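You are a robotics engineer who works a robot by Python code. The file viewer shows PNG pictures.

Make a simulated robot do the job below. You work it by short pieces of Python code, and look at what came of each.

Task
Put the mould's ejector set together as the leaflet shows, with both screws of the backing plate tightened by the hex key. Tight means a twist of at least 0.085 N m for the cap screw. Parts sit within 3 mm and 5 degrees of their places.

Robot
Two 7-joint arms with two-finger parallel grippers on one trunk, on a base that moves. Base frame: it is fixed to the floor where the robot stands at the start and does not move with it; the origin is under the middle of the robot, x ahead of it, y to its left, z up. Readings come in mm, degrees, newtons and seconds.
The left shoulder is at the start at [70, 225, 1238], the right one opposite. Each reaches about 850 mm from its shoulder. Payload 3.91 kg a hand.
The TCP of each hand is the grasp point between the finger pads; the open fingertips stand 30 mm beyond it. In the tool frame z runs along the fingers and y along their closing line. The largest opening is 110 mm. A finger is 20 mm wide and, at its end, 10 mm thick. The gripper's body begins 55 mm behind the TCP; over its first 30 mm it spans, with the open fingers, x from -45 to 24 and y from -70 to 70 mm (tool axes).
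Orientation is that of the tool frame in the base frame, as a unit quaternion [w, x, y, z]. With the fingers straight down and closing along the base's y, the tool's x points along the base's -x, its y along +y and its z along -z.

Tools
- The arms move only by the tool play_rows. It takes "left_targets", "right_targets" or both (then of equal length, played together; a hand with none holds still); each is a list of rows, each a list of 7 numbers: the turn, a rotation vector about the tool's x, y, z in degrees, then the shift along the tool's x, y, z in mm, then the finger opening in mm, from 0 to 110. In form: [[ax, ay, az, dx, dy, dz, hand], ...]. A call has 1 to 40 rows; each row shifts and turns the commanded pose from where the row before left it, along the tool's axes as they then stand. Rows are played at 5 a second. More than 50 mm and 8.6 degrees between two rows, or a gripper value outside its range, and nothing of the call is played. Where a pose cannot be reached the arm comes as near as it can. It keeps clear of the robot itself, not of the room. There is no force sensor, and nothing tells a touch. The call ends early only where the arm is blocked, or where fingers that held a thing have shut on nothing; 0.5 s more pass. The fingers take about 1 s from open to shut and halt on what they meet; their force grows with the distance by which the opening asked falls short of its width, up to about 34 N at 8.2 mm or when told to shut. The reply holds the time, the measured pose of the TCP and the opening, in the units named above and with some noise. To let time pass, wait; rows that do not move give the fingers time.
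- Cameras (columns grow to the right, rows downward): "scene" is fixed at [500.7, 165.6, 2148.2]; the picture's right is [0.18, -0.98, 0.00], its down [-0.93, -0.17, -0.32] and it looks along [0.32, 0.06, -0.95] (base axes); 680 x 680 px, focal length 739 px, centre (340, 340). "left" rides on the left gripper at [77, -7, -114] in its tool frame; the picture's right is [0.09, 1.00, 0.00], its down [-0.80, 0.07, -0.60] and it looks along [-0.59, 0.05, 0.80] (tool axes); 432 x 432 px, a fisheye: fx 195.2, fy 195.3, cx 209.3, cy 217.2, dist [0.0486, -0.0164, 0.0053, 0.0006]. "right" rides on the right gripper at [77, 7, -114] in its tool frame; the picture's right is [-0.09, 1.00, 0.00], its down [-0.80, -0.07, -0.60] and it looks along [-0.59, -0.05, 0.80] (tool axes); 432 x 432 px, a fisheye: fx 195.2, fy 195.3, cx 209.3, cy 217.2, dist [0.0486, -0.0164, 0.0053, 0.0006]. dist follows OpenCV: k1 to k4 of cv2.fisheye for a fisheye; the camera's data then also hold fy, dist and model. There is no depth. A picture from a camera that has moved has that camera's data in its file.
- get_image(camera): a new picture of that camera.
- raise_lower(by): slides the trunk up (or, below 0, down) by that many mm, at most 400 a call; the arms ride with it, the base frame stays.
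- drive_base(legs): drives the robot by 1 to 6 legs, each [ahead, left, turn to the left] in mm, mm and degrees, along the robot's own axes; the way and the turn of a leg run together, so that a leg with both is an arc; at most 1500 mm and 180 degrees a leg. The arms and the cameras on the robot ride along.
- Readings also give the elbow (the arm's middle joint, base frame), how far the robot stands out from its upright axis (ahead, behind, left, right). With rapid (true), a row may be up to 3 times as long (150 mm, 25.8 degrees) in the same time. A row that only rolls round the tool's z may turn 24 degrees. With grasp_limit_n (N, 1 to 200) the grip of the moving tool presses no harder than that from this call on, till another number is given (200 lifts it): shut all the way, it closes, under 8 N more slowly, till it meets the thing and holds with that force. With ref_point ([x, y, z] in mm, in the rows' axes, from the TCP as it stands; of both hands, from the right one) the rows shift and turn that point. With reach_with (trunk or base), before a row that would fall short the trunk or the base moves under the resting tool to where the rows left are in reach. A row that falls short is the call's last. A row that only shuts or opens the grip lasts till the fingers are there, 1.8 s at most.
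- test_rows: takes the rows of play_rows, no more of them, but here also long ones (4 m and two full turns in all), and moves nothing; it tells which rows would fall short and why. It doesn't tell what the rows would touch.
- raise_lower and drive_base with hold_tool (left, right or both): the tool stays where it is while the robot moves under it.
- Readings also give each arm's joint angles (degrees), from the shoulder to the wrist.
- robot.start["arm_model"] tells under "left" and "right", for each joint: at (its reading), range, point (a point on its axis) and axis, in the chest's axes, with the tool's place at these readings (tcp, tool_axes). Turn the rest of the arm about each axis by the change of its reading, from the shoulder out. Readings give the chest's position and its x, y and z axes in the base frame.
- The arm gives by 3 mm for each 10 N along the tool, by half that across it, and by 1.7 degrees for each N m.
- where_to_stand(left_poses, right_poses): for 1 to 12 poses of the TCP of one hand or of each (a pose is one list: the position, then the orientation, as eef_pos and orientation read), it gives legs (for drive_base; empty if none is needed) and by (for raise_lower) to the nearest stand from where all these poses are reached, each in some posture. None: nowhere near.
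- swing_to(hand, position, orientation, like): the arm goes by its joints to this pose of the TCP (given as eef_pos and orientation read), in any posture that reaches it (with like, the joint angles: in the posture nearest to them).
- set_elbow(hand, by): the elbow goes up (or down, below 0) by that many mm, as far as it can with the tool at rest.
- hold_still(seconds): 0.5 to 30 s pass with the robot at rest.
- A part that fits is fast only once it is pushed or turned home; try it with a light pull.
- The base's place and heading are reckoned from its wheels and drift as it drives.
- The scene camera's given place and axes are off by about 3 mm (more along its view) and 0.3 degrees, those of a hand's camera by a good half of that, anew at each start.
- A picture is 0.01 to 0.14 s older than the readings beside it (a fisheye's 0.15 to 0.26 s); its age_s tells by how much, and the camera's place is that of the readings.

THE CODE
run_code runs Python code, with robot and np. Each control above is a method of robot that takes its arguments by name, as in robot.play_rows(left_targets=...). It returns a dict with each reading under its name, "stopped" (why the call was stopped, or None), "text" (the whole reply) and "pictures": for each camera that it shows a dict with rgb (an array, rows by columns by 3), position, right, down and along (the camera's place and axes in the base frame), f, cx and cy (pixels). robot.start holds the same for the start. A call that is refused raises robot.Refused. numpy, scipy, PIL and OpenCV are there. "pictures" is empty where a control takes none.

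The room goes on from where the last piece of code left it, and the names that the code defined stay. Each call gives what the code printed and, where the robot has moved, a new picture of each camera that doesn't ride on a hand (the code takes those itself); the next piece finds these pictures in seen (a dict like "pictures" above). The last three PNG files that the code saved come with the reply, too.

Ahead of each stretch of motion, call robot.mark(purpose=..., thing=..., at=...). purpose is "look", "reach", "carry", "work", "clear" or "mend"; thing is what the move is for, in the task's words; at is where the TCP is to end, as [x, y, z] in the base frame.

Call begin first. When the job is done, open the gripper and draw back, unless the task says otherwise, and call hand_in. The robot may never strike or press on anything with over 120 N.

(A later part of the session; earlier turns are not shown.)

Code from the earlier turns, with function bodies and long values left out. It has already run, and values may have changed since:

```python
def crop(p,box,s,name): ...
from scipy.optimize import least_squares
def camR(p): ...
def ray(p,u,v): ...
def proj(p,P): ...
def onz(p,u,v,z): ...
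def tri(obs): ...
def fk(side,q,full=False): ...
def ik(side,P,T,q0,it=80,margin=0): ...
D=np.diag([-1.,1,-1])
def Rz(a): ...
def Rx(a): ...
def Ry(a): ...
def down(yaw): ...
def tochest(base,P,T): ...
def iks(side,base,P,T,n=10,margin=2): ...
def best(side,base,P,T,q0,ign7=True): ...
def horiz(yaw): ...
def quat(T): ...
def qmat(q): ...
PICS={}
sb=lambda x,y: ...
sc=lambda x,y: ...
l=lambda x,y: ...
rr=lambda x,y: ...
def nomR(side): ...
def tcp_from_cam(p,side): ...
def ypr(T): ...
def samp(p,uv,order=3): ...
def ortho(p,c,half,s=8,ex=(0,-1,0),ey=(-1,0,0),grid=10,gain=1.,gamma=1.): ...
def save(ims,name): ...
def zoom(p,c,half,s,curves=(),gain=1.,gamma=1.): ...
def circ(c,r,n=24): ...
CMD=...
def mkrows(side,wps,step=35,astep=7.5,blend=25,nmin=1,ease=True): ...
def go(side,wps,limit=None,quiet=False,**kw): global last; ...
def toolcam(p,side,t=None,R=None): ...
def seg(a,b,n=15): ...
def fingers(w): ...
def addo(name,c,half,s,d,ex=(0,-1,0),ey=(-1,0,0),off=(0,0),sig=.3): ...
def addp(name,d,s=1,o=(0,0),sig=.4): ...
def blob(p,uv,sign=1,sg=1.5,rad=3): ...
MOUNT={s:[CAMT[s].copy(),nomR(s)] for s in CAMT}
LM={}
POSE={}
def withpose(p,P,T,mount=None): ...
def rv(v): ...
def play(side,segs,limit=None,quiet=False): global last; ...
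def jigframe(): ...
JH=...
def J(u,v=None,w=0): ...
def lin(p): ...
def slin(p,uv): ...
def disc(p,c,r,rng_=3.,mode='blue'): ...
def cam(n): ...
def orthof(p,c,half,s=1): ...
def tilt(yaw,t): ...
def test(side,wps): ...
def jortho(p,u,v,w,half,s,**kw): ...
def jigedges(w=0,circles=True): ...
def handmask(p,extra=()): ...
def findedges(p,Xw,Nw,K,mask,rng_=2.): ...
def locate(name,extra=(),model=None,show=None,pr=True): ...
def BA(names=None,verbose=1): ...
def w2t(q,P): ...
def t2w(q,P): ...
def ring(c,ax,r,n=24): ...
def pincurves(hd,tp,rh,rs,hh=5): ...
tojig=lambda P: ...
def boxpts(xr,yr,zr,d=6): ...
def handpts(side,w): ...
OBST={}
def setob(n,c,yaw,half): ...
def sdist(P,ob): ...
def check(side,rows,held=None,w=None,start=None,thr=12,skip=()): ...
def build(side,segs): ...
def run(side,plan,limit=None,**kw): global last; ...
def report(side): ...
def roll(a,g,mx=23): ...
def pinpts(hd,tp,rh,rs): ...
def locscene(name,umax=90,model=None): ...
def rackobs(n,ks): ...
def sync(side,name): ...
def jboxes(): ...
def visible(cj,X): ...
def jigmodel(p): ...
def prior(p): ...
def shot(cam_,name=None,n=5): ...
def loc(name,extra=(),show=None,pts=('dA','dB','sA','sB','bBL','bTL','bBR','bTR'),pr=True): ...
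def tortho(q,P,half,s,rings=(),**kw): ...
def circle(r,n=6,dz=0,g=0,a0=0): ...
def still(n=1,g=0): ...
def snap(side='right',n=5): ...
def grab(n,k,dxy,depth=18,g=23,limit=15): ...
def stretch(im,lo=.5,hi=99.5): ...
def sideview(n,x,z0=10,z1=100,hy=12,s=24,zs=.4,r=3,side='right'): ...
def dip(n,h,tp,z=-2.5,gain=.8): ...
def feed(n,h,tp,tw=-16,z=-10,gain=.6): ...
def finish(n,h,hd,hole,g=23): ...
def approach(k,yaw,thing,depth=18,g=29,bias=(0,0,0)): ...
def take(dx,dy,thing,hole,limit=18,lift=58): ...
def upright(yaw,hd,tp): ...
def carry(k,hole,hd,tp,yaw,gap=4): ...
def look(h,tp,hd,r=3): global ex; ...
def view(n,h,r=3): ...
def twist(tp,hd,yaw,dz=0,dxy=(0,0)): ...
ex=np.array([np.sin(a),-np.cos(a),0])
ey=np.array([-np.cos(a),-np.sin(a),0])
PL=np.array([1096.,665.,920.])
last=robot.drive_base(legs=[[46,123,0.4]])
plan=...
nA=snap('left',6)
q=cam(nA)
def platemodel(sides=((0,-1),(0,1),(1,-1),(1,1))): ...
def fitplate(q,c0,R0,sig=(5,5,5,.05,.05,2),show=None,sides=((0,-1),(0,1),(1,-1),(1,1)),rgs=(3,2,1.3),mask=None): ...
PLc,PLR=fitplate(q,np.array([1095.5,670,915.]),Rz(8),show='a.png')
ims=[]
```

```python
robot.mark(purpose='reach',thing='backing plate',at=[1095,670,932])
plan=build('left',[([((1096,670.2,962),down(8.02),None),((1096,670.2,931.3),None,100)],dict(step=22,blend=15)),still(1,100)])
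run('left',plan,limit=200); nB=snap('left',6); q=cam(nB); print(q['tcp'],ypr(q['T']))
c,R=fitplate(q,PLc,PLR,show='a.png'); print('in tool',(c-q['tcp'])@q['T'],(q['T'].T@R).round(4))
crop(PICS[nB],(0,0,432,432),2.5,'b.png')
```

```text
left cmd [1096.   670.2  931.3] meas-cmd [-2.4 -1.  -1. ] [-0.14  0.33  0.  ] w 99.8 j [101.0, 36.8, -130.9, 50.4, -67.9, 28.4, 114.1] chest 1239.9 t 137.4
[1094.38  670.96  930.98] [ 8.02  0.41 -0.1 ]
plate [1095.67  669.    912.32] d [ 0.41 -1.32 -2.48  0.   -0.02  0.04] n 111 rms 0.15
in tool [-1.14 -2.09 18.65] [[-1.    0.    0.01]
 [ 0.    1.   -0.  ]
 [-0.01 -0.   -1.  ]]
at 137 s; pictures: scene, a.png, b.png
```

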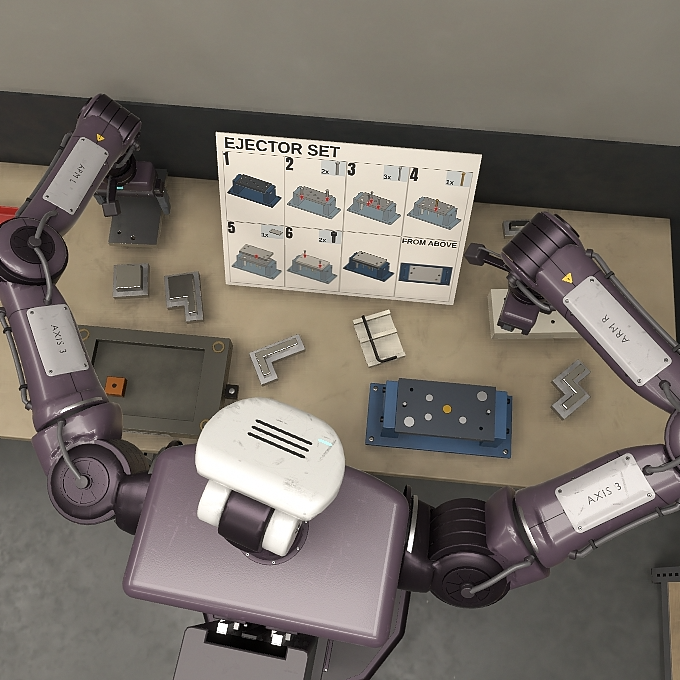

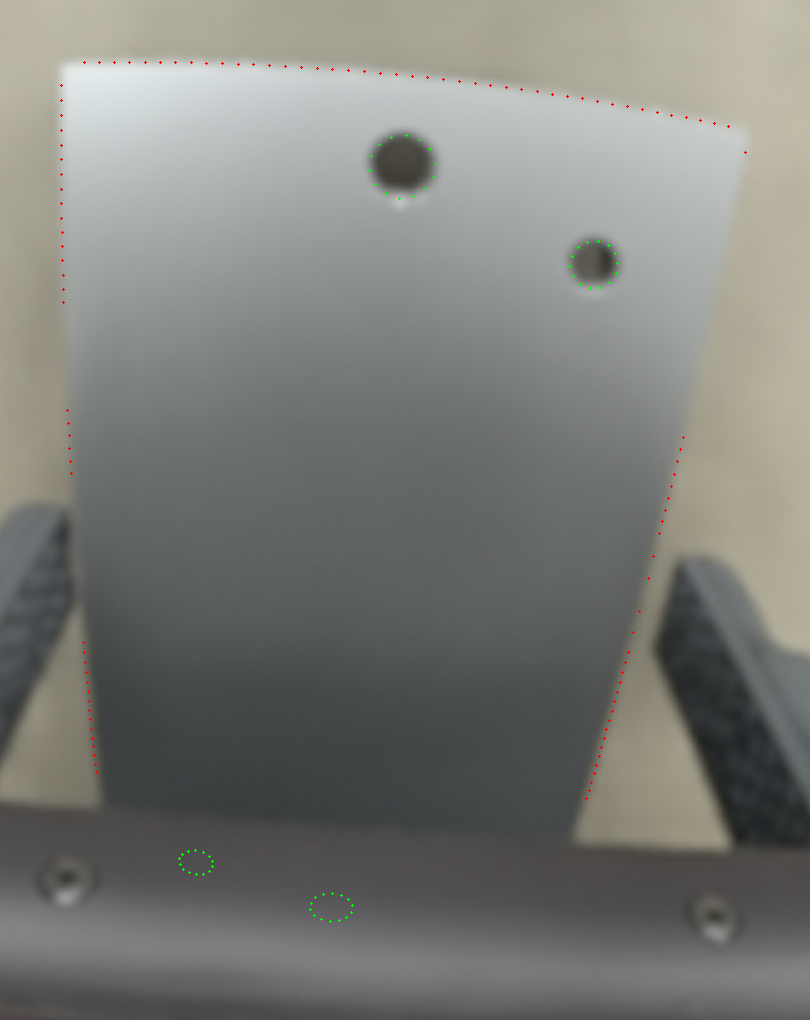

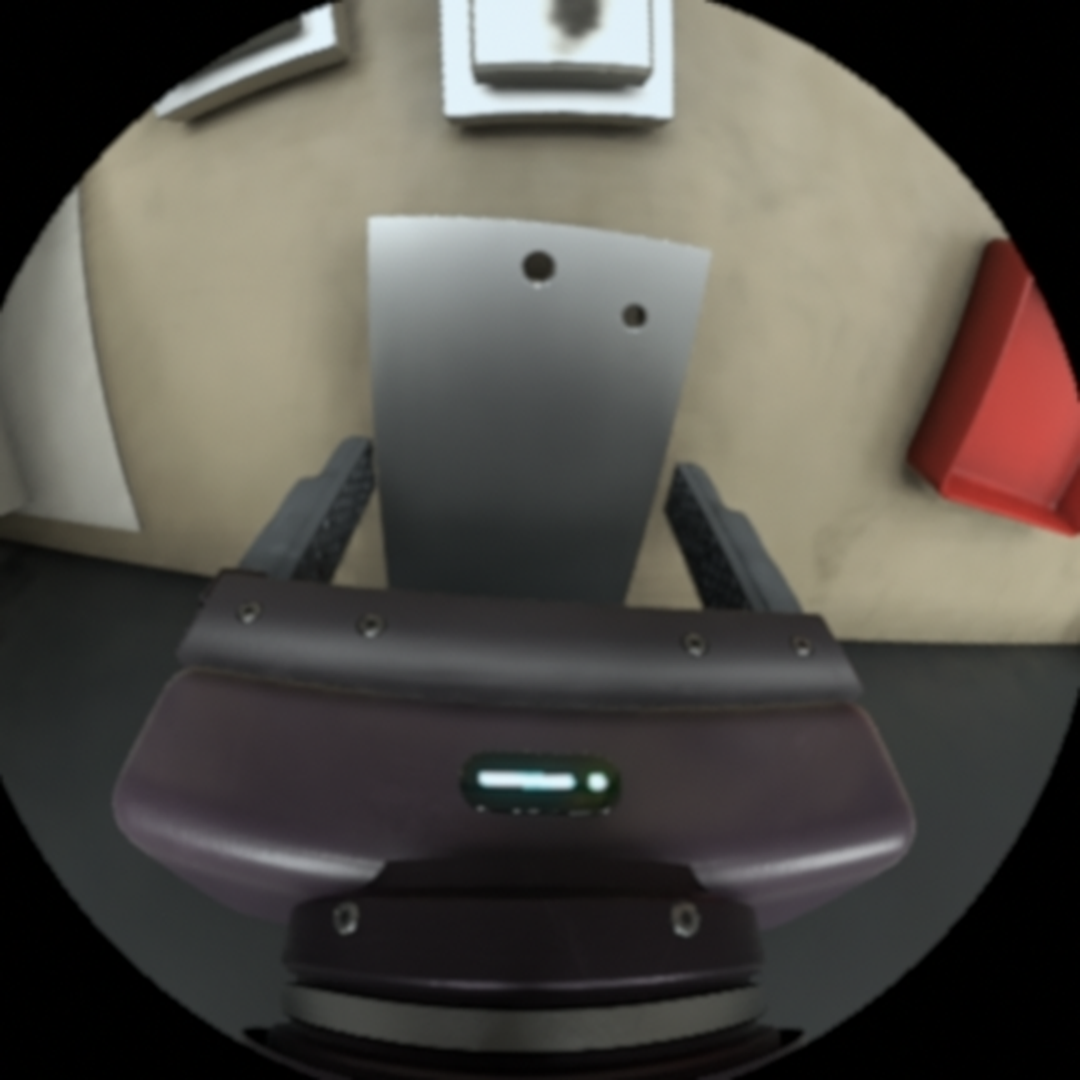

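```python
tc=toolcam(PICS[nB],'left',*MOUNT['left']); save(zoom(tc,(210,205),(95,45),7,[fingers(99.8)],gamma=.6),'c.png')
plan=build('left',[('rows',[[0,0,0,-.7,-1.5,1.5,100]]),0])
run('left',plan); nC=snap('left',6); q=cam(nC)
c,R=fitplate(q,PLc+[0,0,-1.5],PLR); print('in tool',(c-q['tcp'])@q['T'])
tc=toolcam(PICS[nC],'left',*MOUNT['left']); save(zoom(tc,(210,165),(95,90),6,[fingers(last['left_grip_width'])],gamma=.6),'a.png')
robot.mark(purpose='carry',thing='backing plate',at=[803,52,998])
P=CMD['left'][0]
plan=build('left',[([(P+[-2,0,14],None,None)],dict(step=10)),still(1,0)])
run('left',plan); nD=snap('left',6); q=cam(nD)
c,R=fitplate(q,c+[-2,0,11],PLR,sig=(5,5,5,2,2,2)); print('in tool',(c-q['tcp'])@q['T'])
tc=toolcam(PICS[nD],'left',*MOUNT['left']); save(zoom(tc,(210,165),(95,90),6,[fingers(last['left_grip_width'])],gamma=.6),'b.png')
```

```text
left cmd [1096.9   668.81  929.8 ] meas-cmd [-1.5   0.49 -0.4 ] [-0.24  0.21  0.  ] w 89.8 j [100.9, 36.9, -130.6, 50.6, -67.8, 28.0, 114.4] chest 1238.2 t 139.2
plate [1096.31  669.87  913.37] d [ 1.05 -0.44  0.07  0.   -0.01 -0.02] n 92 rms 0.14
in tool [-0.61 -0.   16.28]
left cmd [1094.9   668.81  943.8 ] meas-cmd [-3.2   0.29 -1.4 ] [-0.25  0.33  0.  ] w 89.8 j [103.1, 38.3, -129.9, 53.2, -69.7, 27.1, 114.3] chest 1238.8 t 140.8
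plate [1092.71  669.75  927.02] d [-1.61 -0.12  2.65  0.96 -0.06 -0.03] n 91 rms 0.16
in tool [-0.6  -0.3  16.29]
at 141 s; pictures: scene, c.png, a.png, b.png
```

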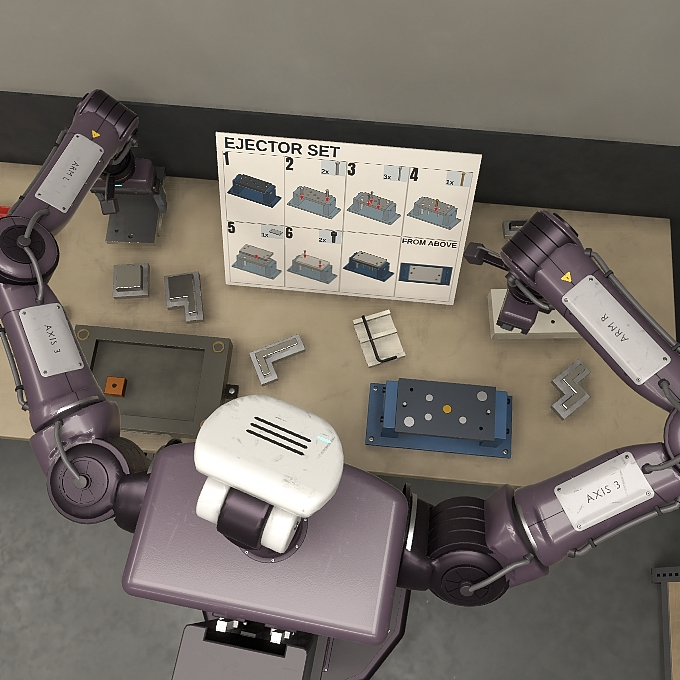

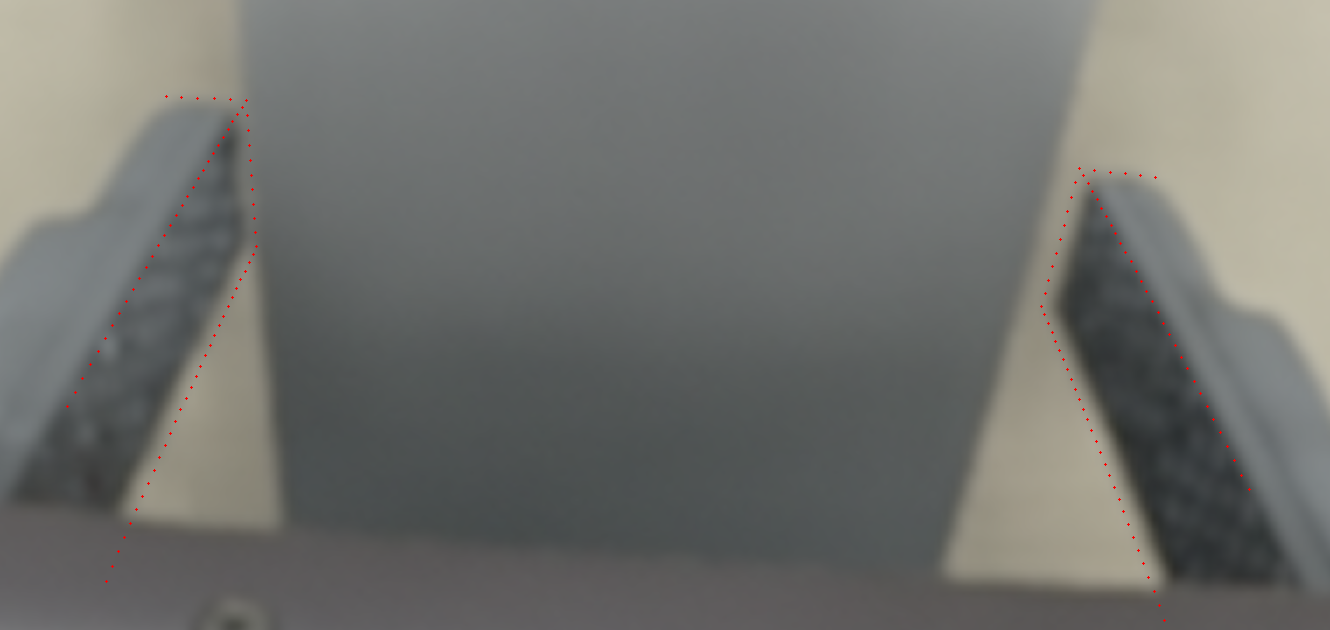

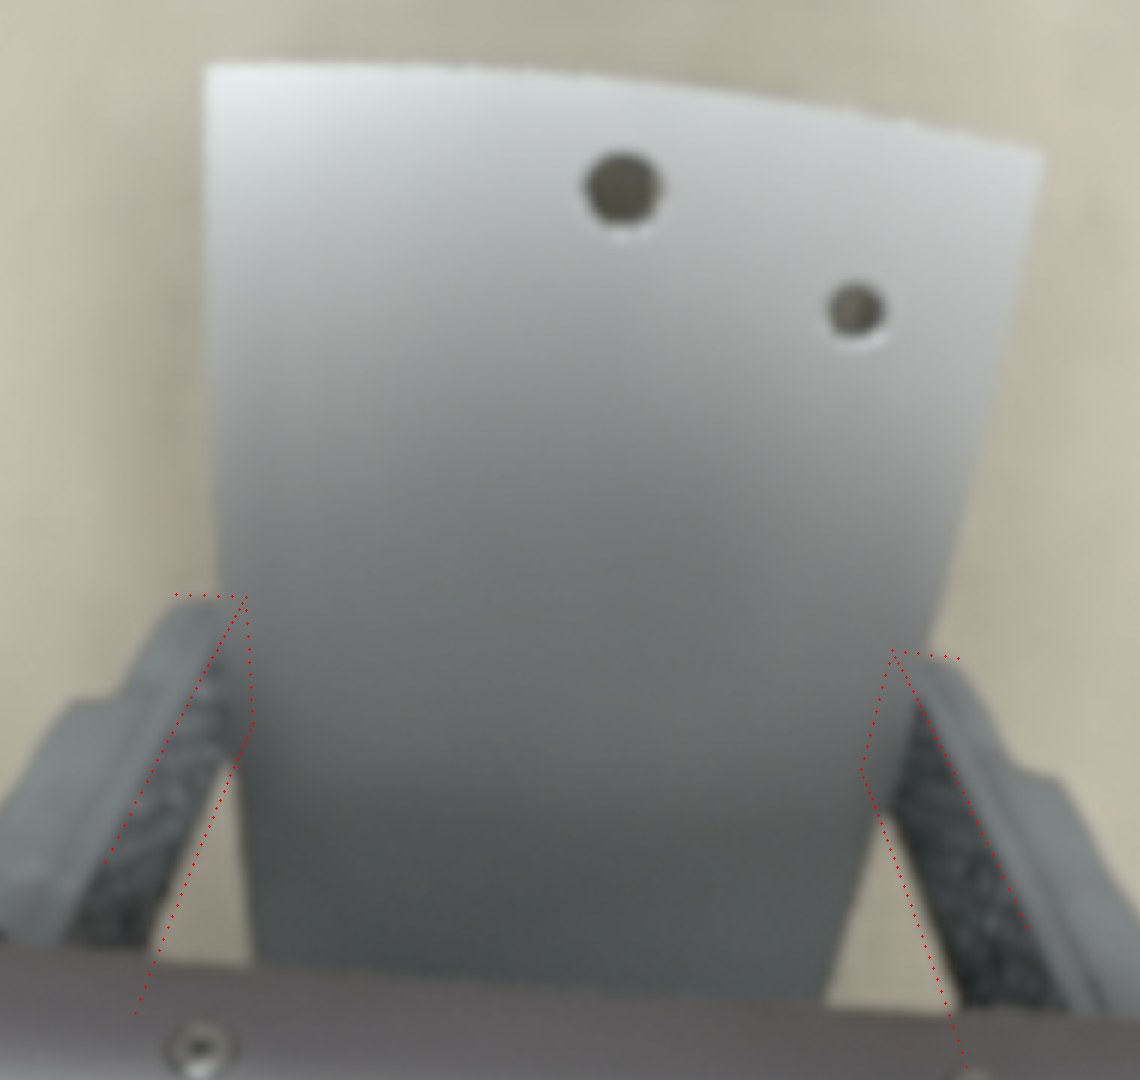

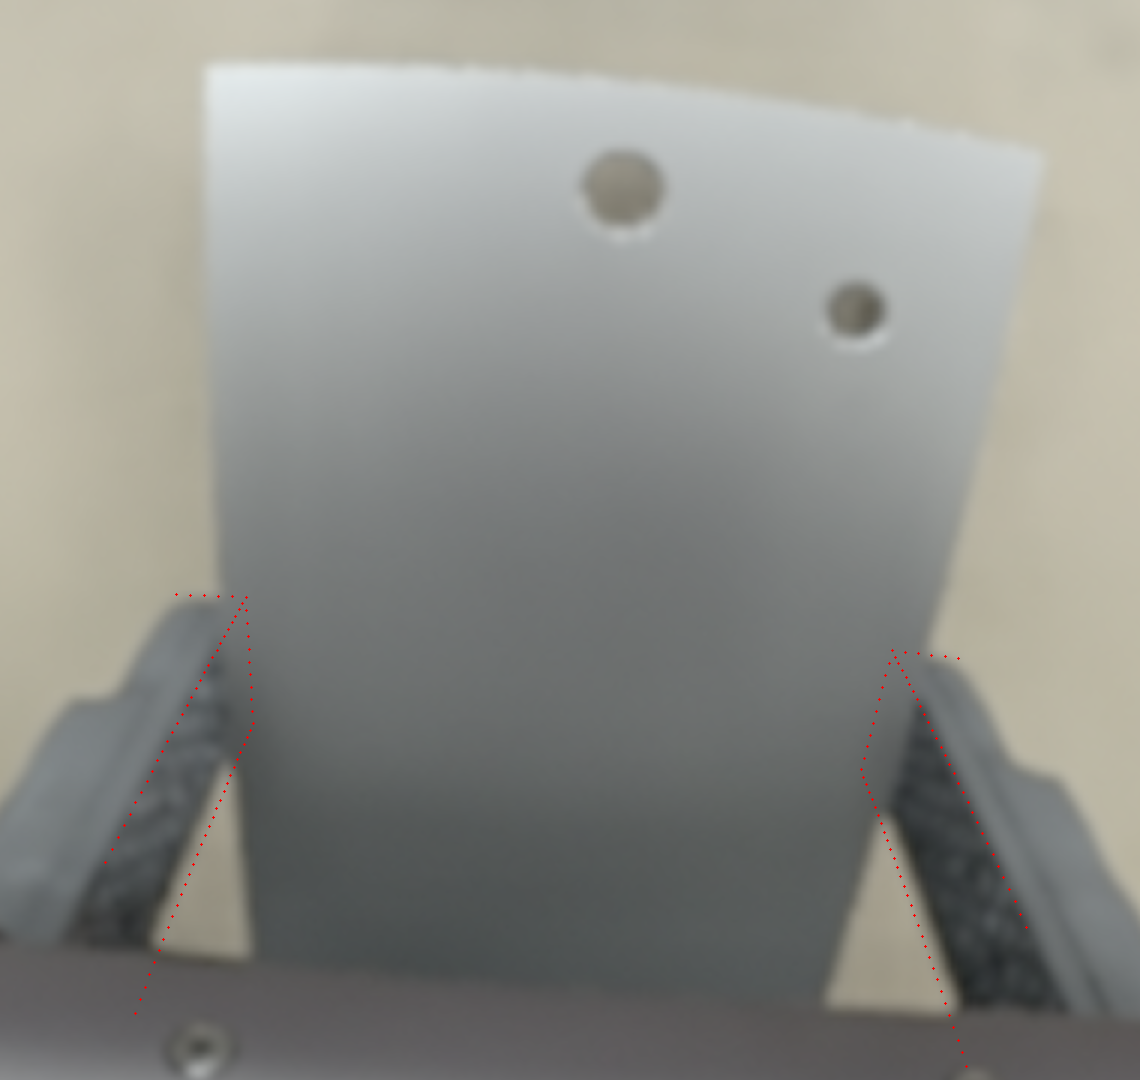

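```python
PT=np.array([-.6,0,16.3]); HELDP=boxpts((-81,80),(-45,45),(16,29),8)
plan=build('left',[([((1082,666,1005),down(6),None),((945,590,1040),down(-25),None)],dict(step=36,astep=7,blend=60))])
o=check('left',plan[0],held=HELDP,w=90,thr=40)
run('left',plan)
b0=np.array(last['robot x, y, heading'])
last=robot.drive_base(legs=[[-62,-180,0]]); print(last['text'])
nL=snap('left',5); nR=snap('right',5)
print(prior(PICS[nL])[0],ypr(prior(PICS[nL])[1]),prior(PICS[nR])[0],ypr(prior(PICS[nR])[1]))
def platetool(n,show=None):
    tc=toolcam(PICS[n],'left',*MOUNT['left']); return fitplate(tc,PT,D.copy(),sig=(5,5,5,.05,2,2),show=show)
platetool(nD); platetool(nL)
crop(PICS[nL],(0,0,432,432),2.5,'a.png'); crop(PICS[nR],(0,0,432,432),2.5,'b.png')
```

```text
rows 8 clearance {('fing', 'table'): (38.8, 0), ('held', 'table'): (39.8, 0), ('held', 'ins2'): (23.8, 0), ('held', 'wall'): (9.5, 0)} end [ 945.  590. 1040.]
left cmd [ 945.  590. 1040.] meas-cmd [-2.1 -3.2 -2.1] [0.05 0.22 0.04] w 89.8 j [129.0, 61.3, -127.0, 106.9, -83.3, 16.2, 105.9] chest 1238.4 t 142.9
clock: 145.0
left_eef_pos: [880.3, 407.8, 1038.9]
left_orientation: [-0.002, 0.213, 0.977, 0.001]
left_grip_width: 89.8
left_joint angles: [129.0, 61.3, -126.9, 107.0, -83.3, 16.2, 106.0]
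left_elbow: [628.4, 551.6, 1332.3]
right_eef_pos: [888.6, -198.3, 1079.8]
right_orientation: [0.003, 0.763, 0.647, -0.003]
right_grip_width: 25.0
right_joint angles: [137.6, 49.2, -131.6, 109.6, -78.1, 26.0, -118.3]
right_elbow: [651.1, -370.0, 1386.5]
trunk travel left (down, up): [-735.0, 205.0]
robot x, y, heading: [430.3, 73.5, 0.6]
stands out: [517.0, 265.0, 559.0, 522.0]
chest position: [435.0, 73.4, 1240.2]
chest axes: [[1.0, 0.0039, -0.0048], [-0.0039, 1.0, -0.0003], [0.0048, 0.0004, 1.0]]
[ 881.38  409.03 1040.05] [-24.66   0.32   0.08] [ 889.69 -196.21 1080.02] [-99.33  -0.4    0.04]
plate [-0.6   0.02 16.18] d [ 0.    0.02 -0.12 -0.   -0.58 -0.09] n 90 rms 0.15
plate [-0.58 -0.02 16.41] d [ 0.02 -0.02  0.11 -0.   -0.14 -0.11] n 105 rms 0.19
at 145 s; pictures: scene, a.png, b.png
```

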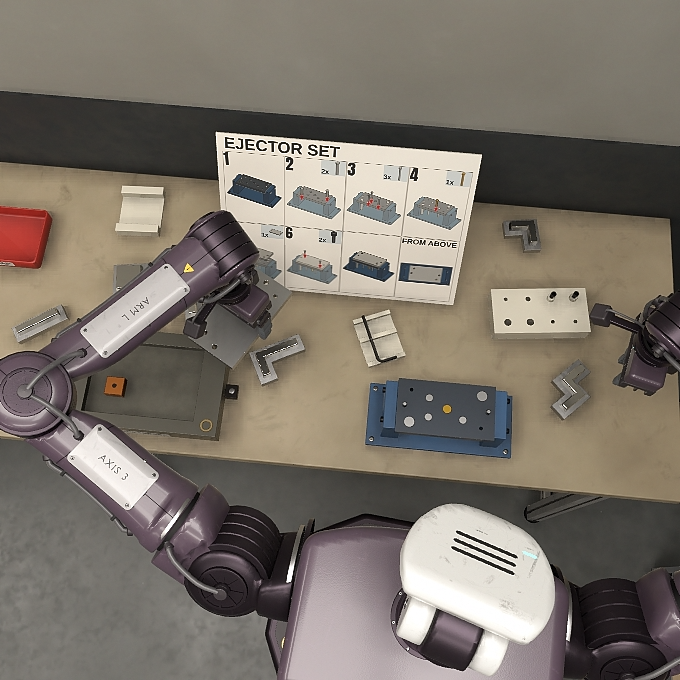

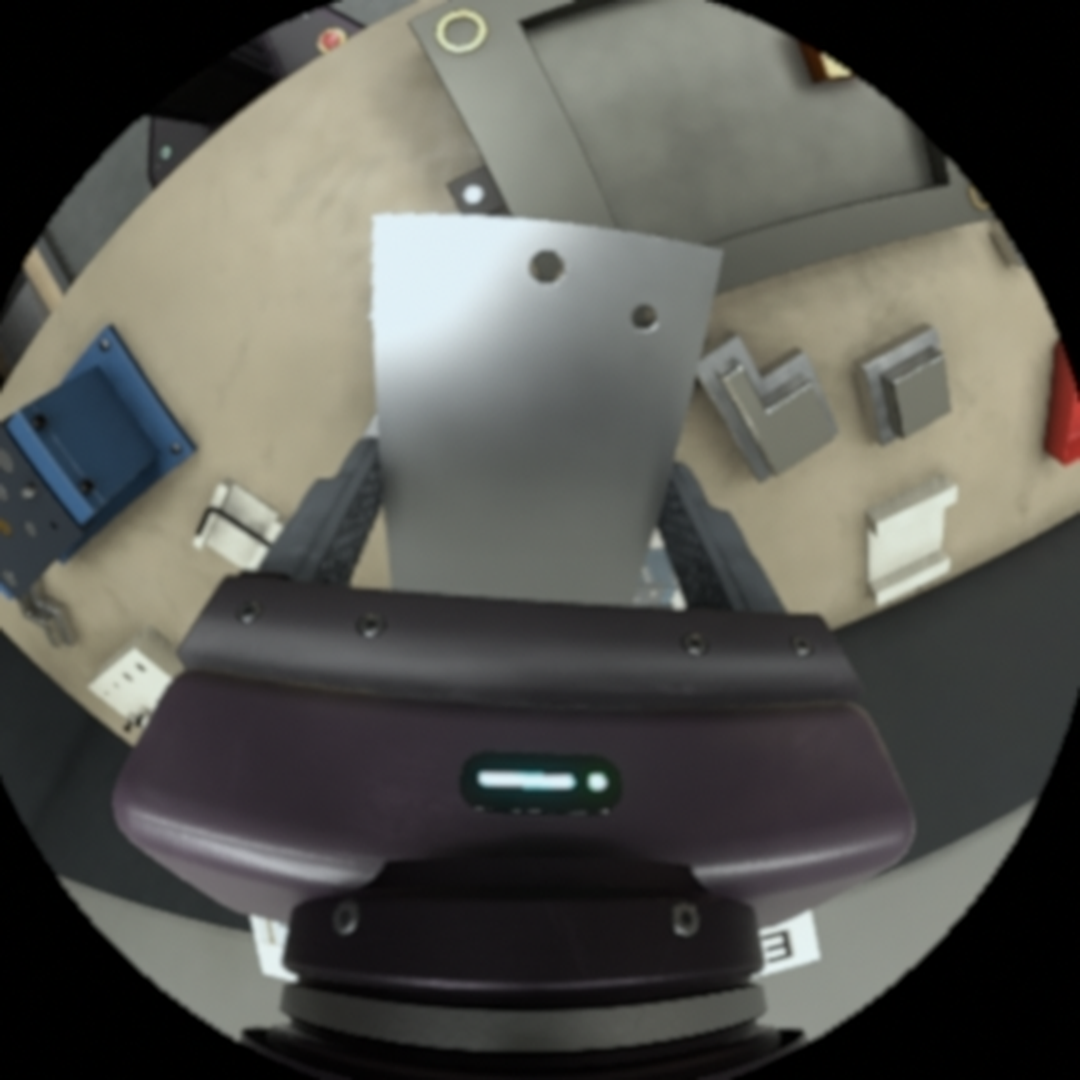

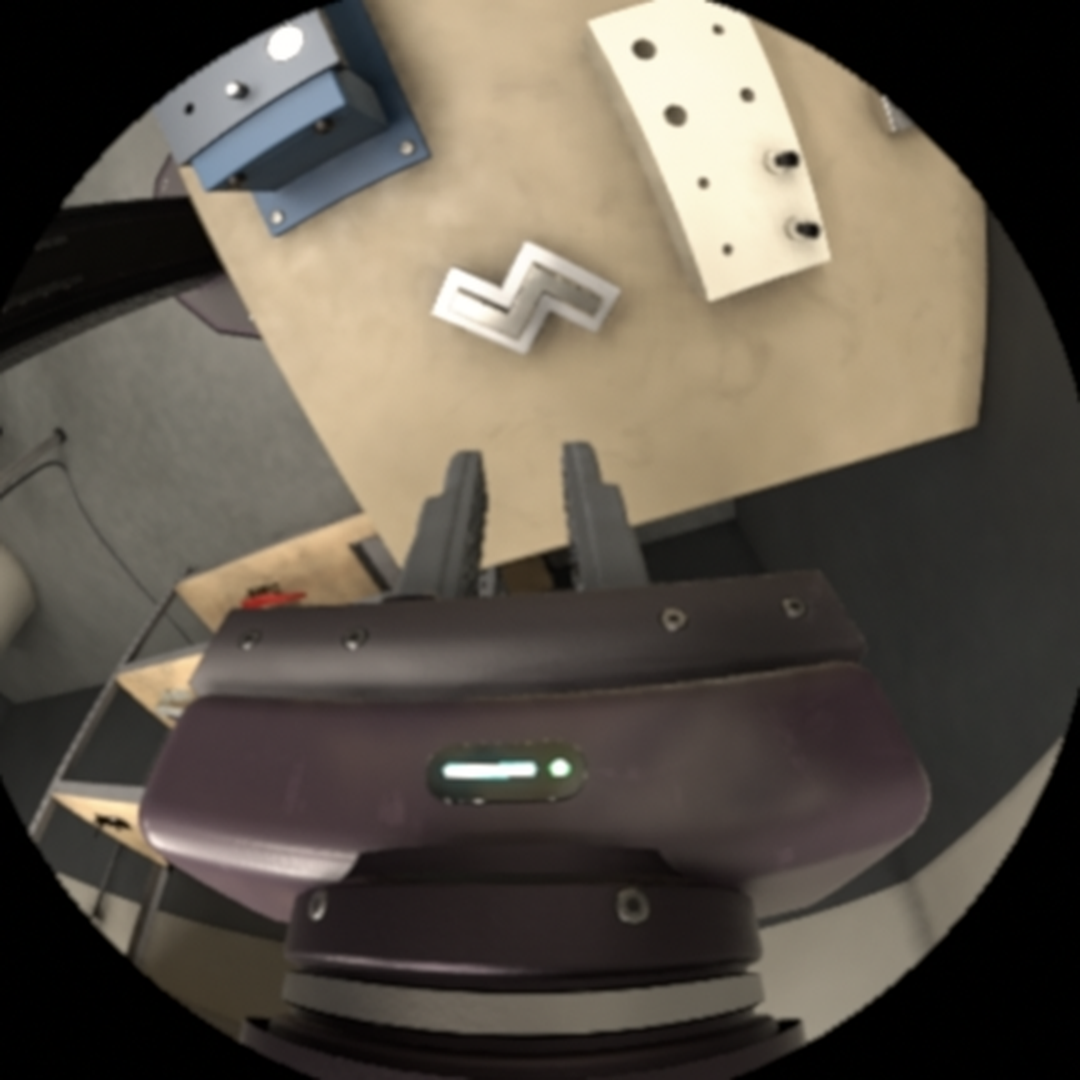

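```python
PEX=[boxpts((-82,81),(-46.5,46.5),(15,29),8)]
q=loc(nR,show='a.png'); q2=loc(nL,PEX,show='b.png')
for k in ('S1','S2','hP1','hP2','rTL','rBR'):
    uv=proj(q,LM[k]); print(k,uv,blob(q,uv,-1,2 if k[0]=='S' else 3,4)-uv)
```

```text
R73 tcp [ 889.66 -198.98 1080.64] [-99.3   -0.38   0.01] d [-0.03 -2.77  0.63  0.02  0.02  0.03] n 38 rms 0.24 tcp-cmd [ -59.34 -179.78    0.64]
    {'bBR': [-0.3, -0.4]}
L72 tcp [ 881.51  408.54 1040.23] [-24.71   0.23  -0.04] d [ 0.13 -0.49  0.18 -0.15 -0.03 -0.06] n 87 rms 0.26 tcp-cmd [ -63.49 -181.46    0.23]
    {'bBL': [0.1, 0.4], 'bTL': [0.8, 0.1]}
S1 [315.5   63.98] [ 0.25 -0.05]
S2 [323.62  92.54] [ 0.55 -0.3 ]
hP1 [256.61  19.72] [0.75 0.1 ]
hP2 [269.17  46.18] [ 0.9  -0.05]
rTL [292.06  -6.21] [-4. -4.]
rBR [282.23 120.32] [-4. -4.]
at 145 s; pictures: a.png, b.png
```

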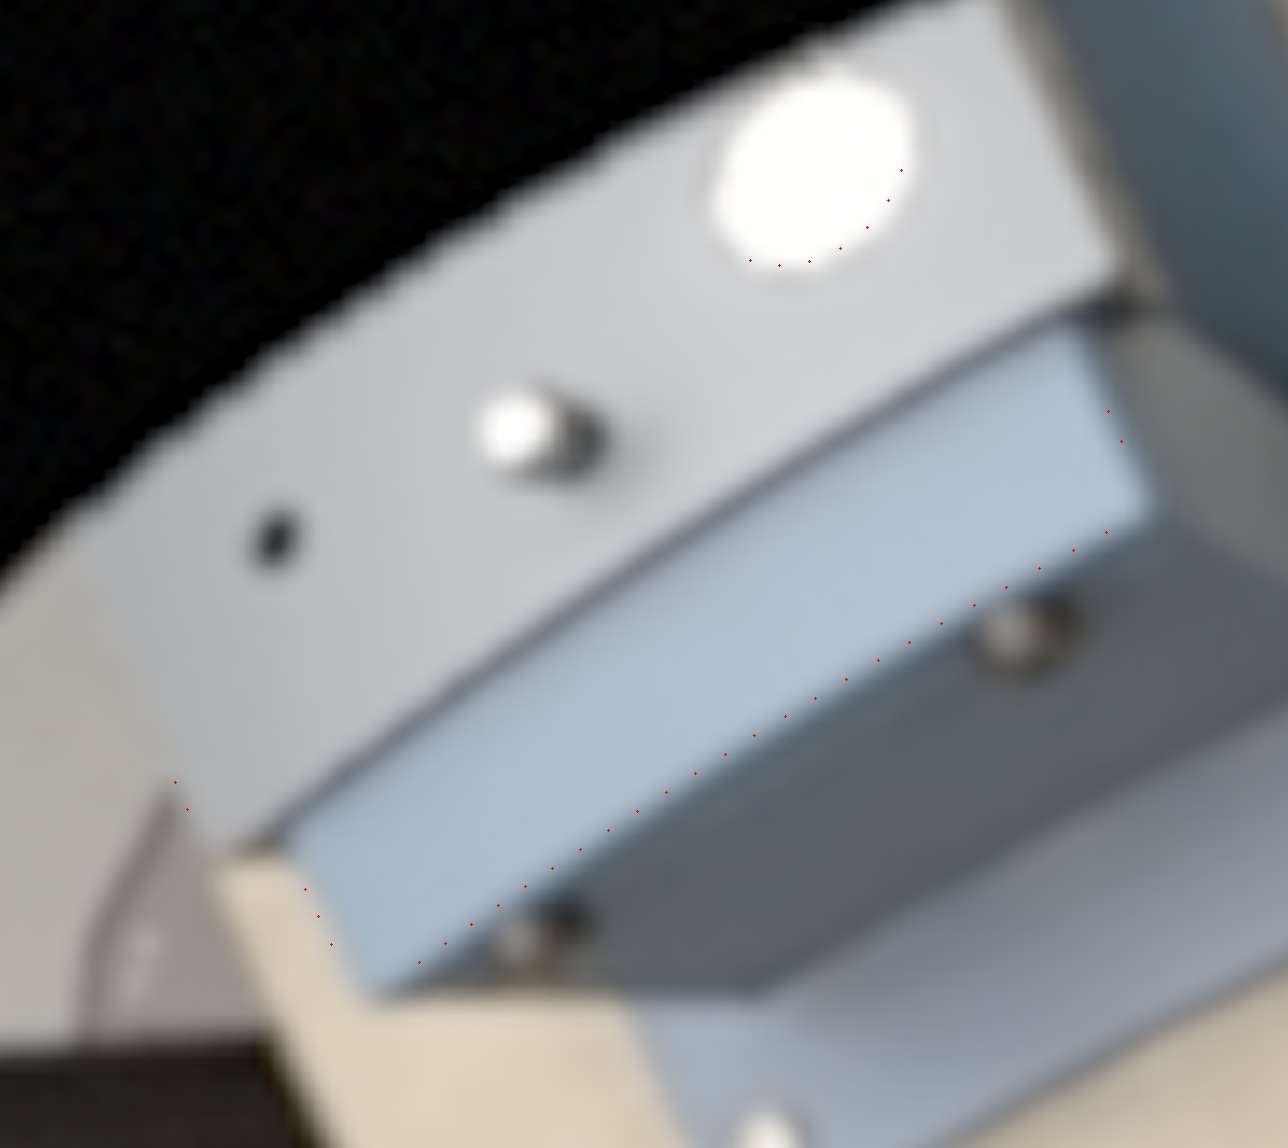

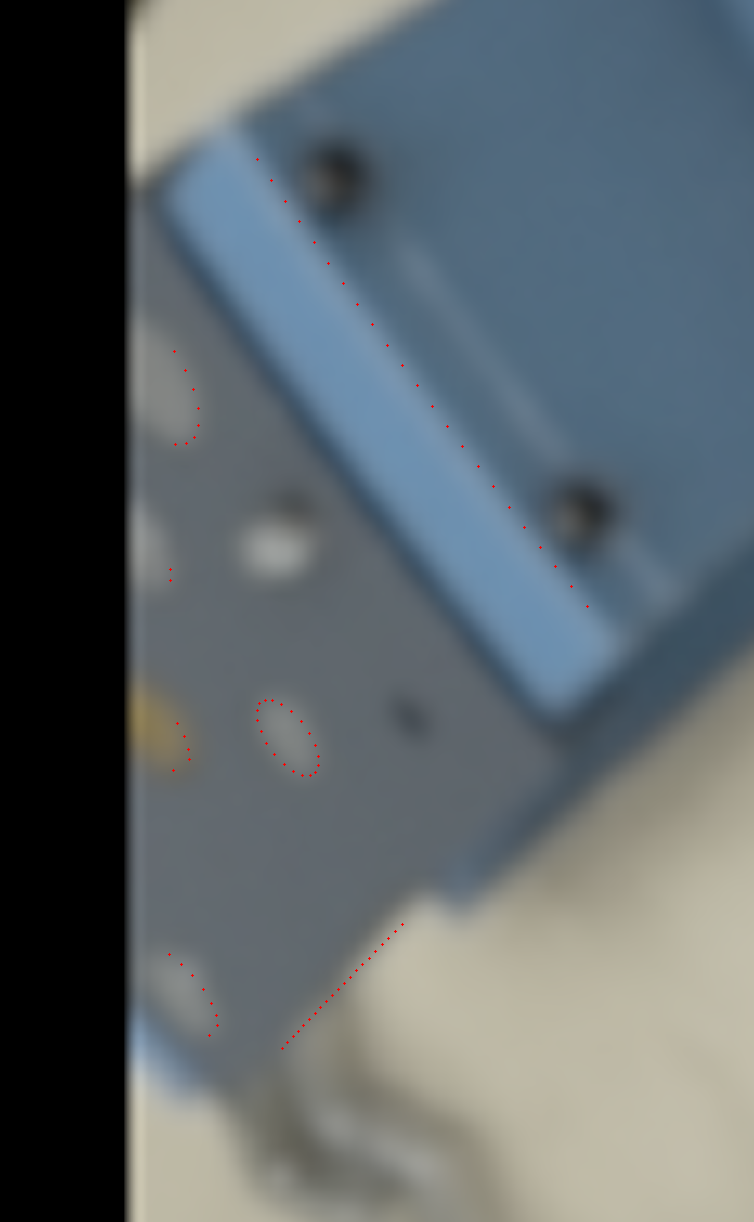

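```python
OFF=np.array([1.2,-.5,.5])
CMD['left']=[np.array([881.7,408.5,1040.2]),down(-24.7),0.]
CMD['right']=[np.array([889.6,-199,1080.4]),down(-99.3),26.]
TJ=down(-84.97); PJ=J(0,0,0)+TJ[:,0]*.6
plan=build('left',[([(PJ+[0,0,68],TJ,None),(PJ+[0,0,43],None,None)],dict(step=38,astep=7,blend=30)),still(1,0)])
o=check('left',plan[0],held=HELDP,w=90,thr=30)
run('left',plan)
nL=snap('left',6); nR=snap('right',6)
q2=loc(nL,PEX,show='b.png',pts=('bBL','bTL')); platetool(nL)
crop(PICS[nL],(110,30,330,250),5,'a.png'); crop(PICS[nR],(40,0,200,110),8,'c.png')
```

```text
rows 13 clearance {('held', 'dA'): (6.9, 12), ('held', 'dB'): (6.9, 12), ('fing', 'jig'): (13.9, 12), ('fing', 'supp'): (16.0, 12), ('held', 'jig'): (14.9, 12), ('held', 'supp'): (15.9, 12)} end [ 802.54   52.17 1012.55]
left cmd [ 802.54   52.17 1012.55] meas-cmd [ 0.56  2.03 -3.05] [0.15 0.17 0.24] w 89.8 j [118.8, 8.7, -110.8, 111.3, -64.9, 20.8, 106.9] chest 1239.7 t 148.8
L74 tcp [ 804.53   53.92 1009.82] [-84.93   0.23  -0.16] d [-0.2  -0.3  -0.41 -0.02  0.01 -0.07] n 18 rms 0.35 tcp-cmd [ 1.99  1.75 -2.73]
    {}
plate [-0.62 -0.03 16.21] d [-0.02 -0.03 -0.09  0.   -0.13 -0.06] n 94 rms 0.14
at 149 s; pictures: scene, b.png, a.png, c.png
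```

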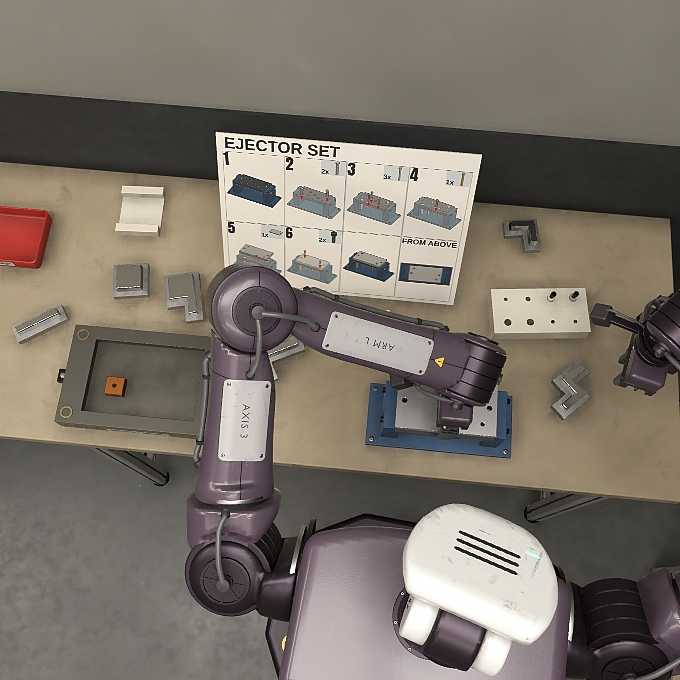

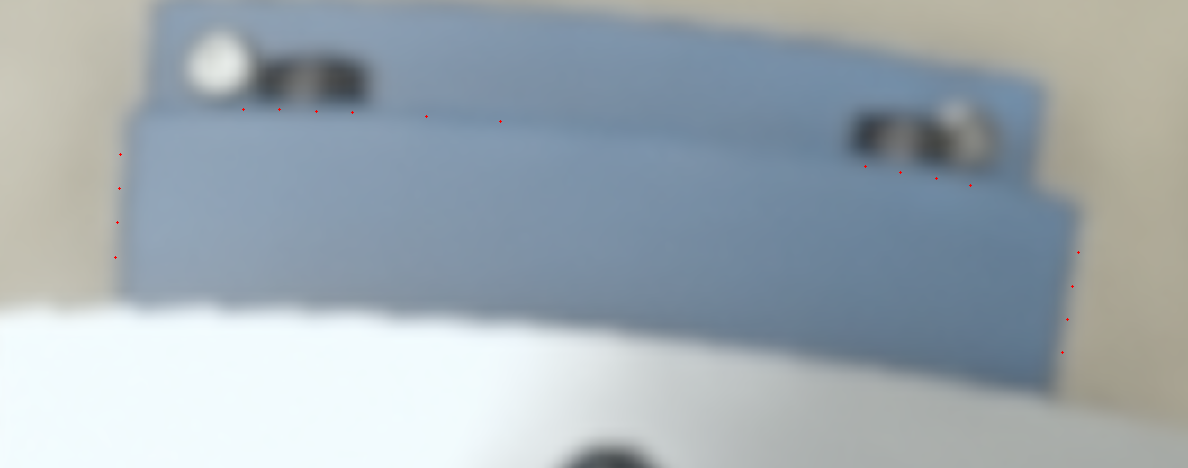

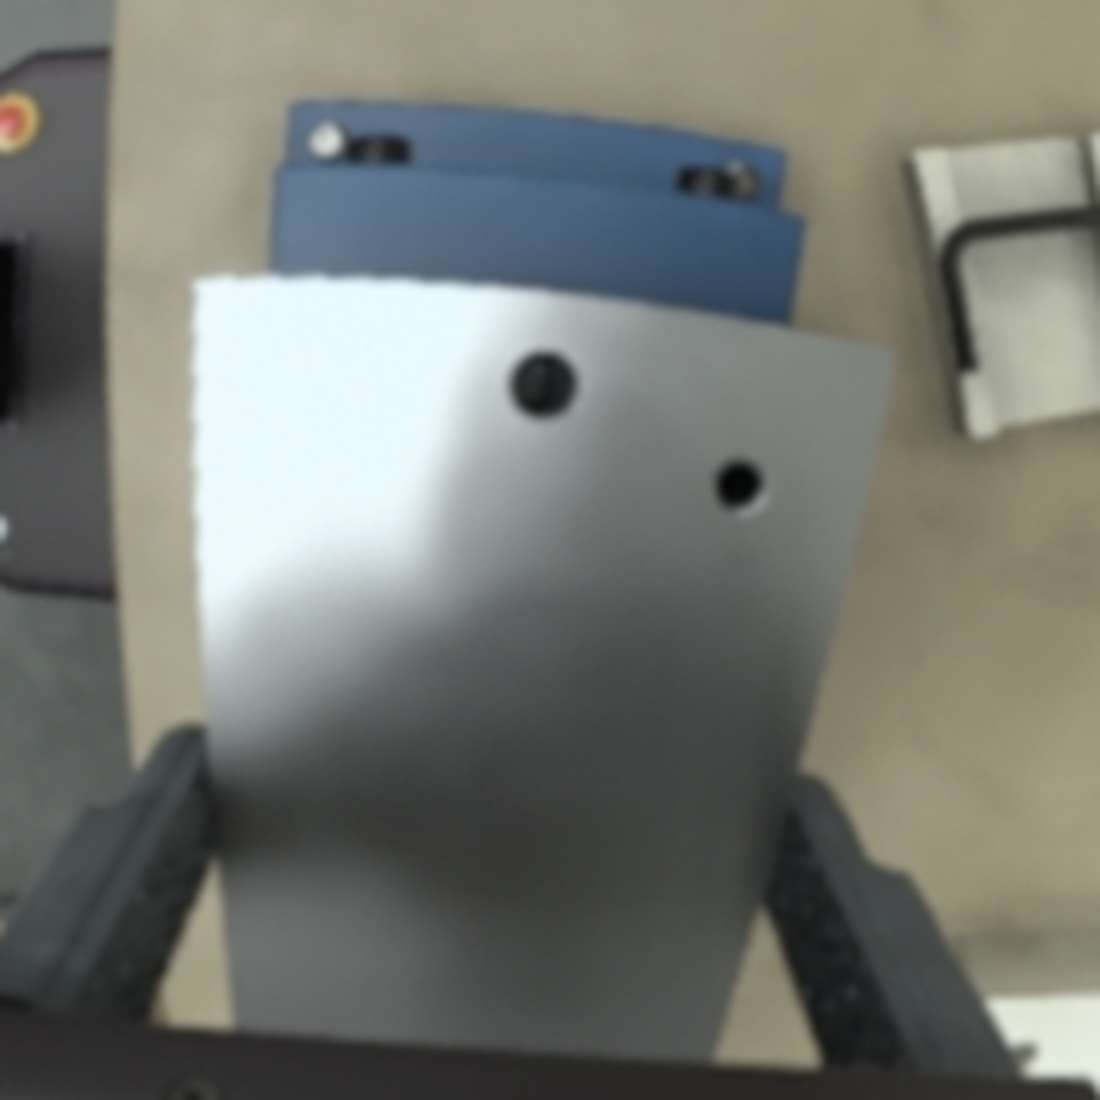

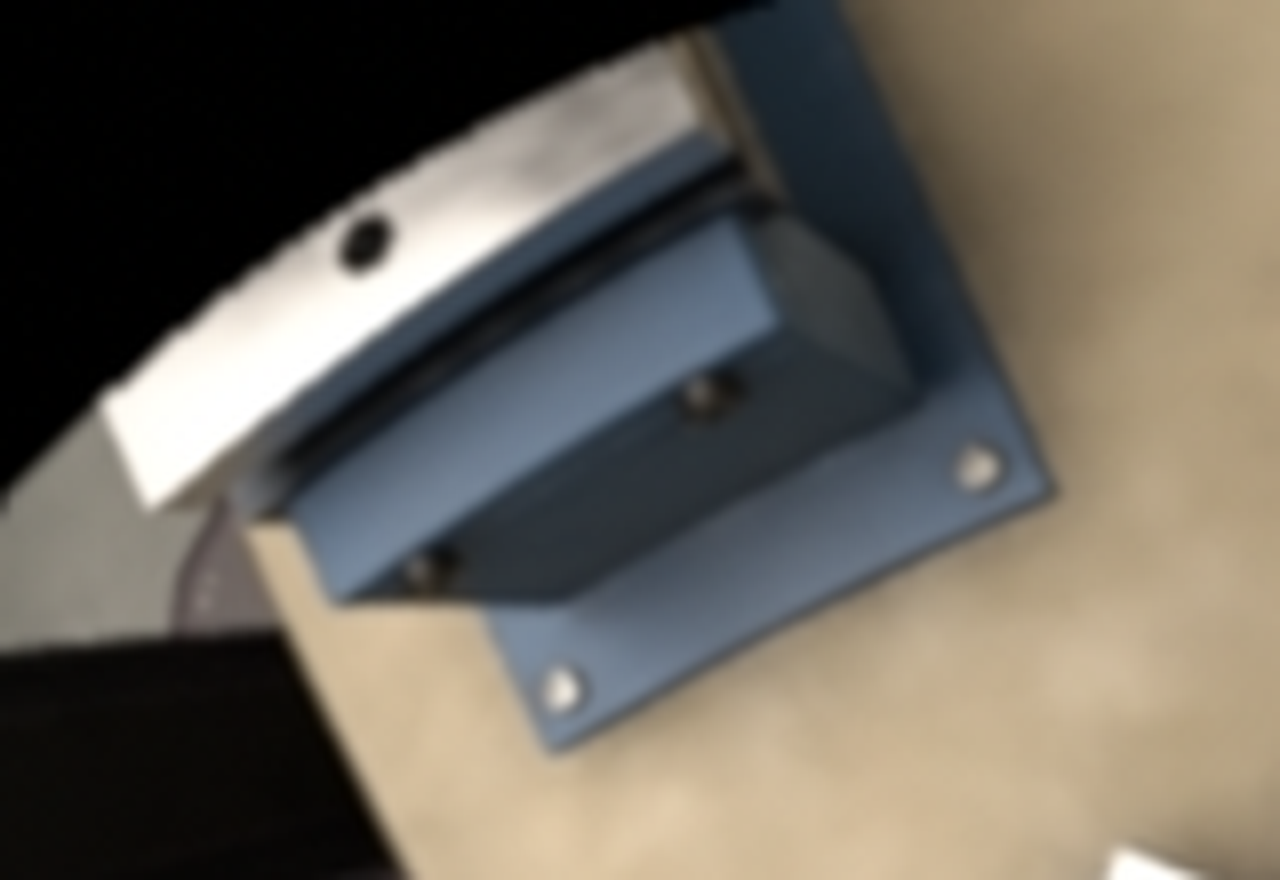

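```python
def plateview(n,nr=None,file='a.png'):
    q=cam(n); c=q['tcp']+q['T']@PT; R=q['T']@D
    print('plate in jig',tojig(c),'holes',tojig(c+R@[-68,0,-12]),tojig(c+R@[68,0,-12]))
    a=zoom(q,proj(q,J('dA',8)),11,30,[circ(J('dA',8),3,20),c+circ((-68,0,0),4.3,24)@R.T],gain=3,gamma=.8)
    b=zoom(q,proj(q,J('sA',0)),11,30,[circ(J('sA',0),2.5,20),c+circ((-58,27,0),3.3,24)@R.T],gain=5,gamma=.8)
    o=jortho(q,-92,0,-4,(22,50),7,gamma=.7)
    save([a,b,o],file)
    if nr:
        qr=withpose(PICS[nr],POSE['R73']['tcp'],POSE['R73']['T']); X,N=platemodel()
        save(zoom(qr,(105,42),(55,42),12,[c+X@R.T,c+(X[X[:,0]==80]+[0,0,-12])@R.T,c+circ((68,0,0),4.3,16)@R.T,np.vstack([seg(J(99.8,-40,-4),J(99.8,40,-4),30),seg(J(80,-40,-4),J(99.8,-40,-4),10),seg(J(80,40,-4),J(99.8,40,-4),10),seg(J(80,-45,0),J(80,45,0),30)])],gamma=.7),'b.png')
plateview(nL,nR)
```

```text
plate in jig [-1.64  2.09 23.96] holes [-69.69   2.01  12.24] [66.31  2.11 11.69]
at 149 s; pictures: a.png, b.png
```

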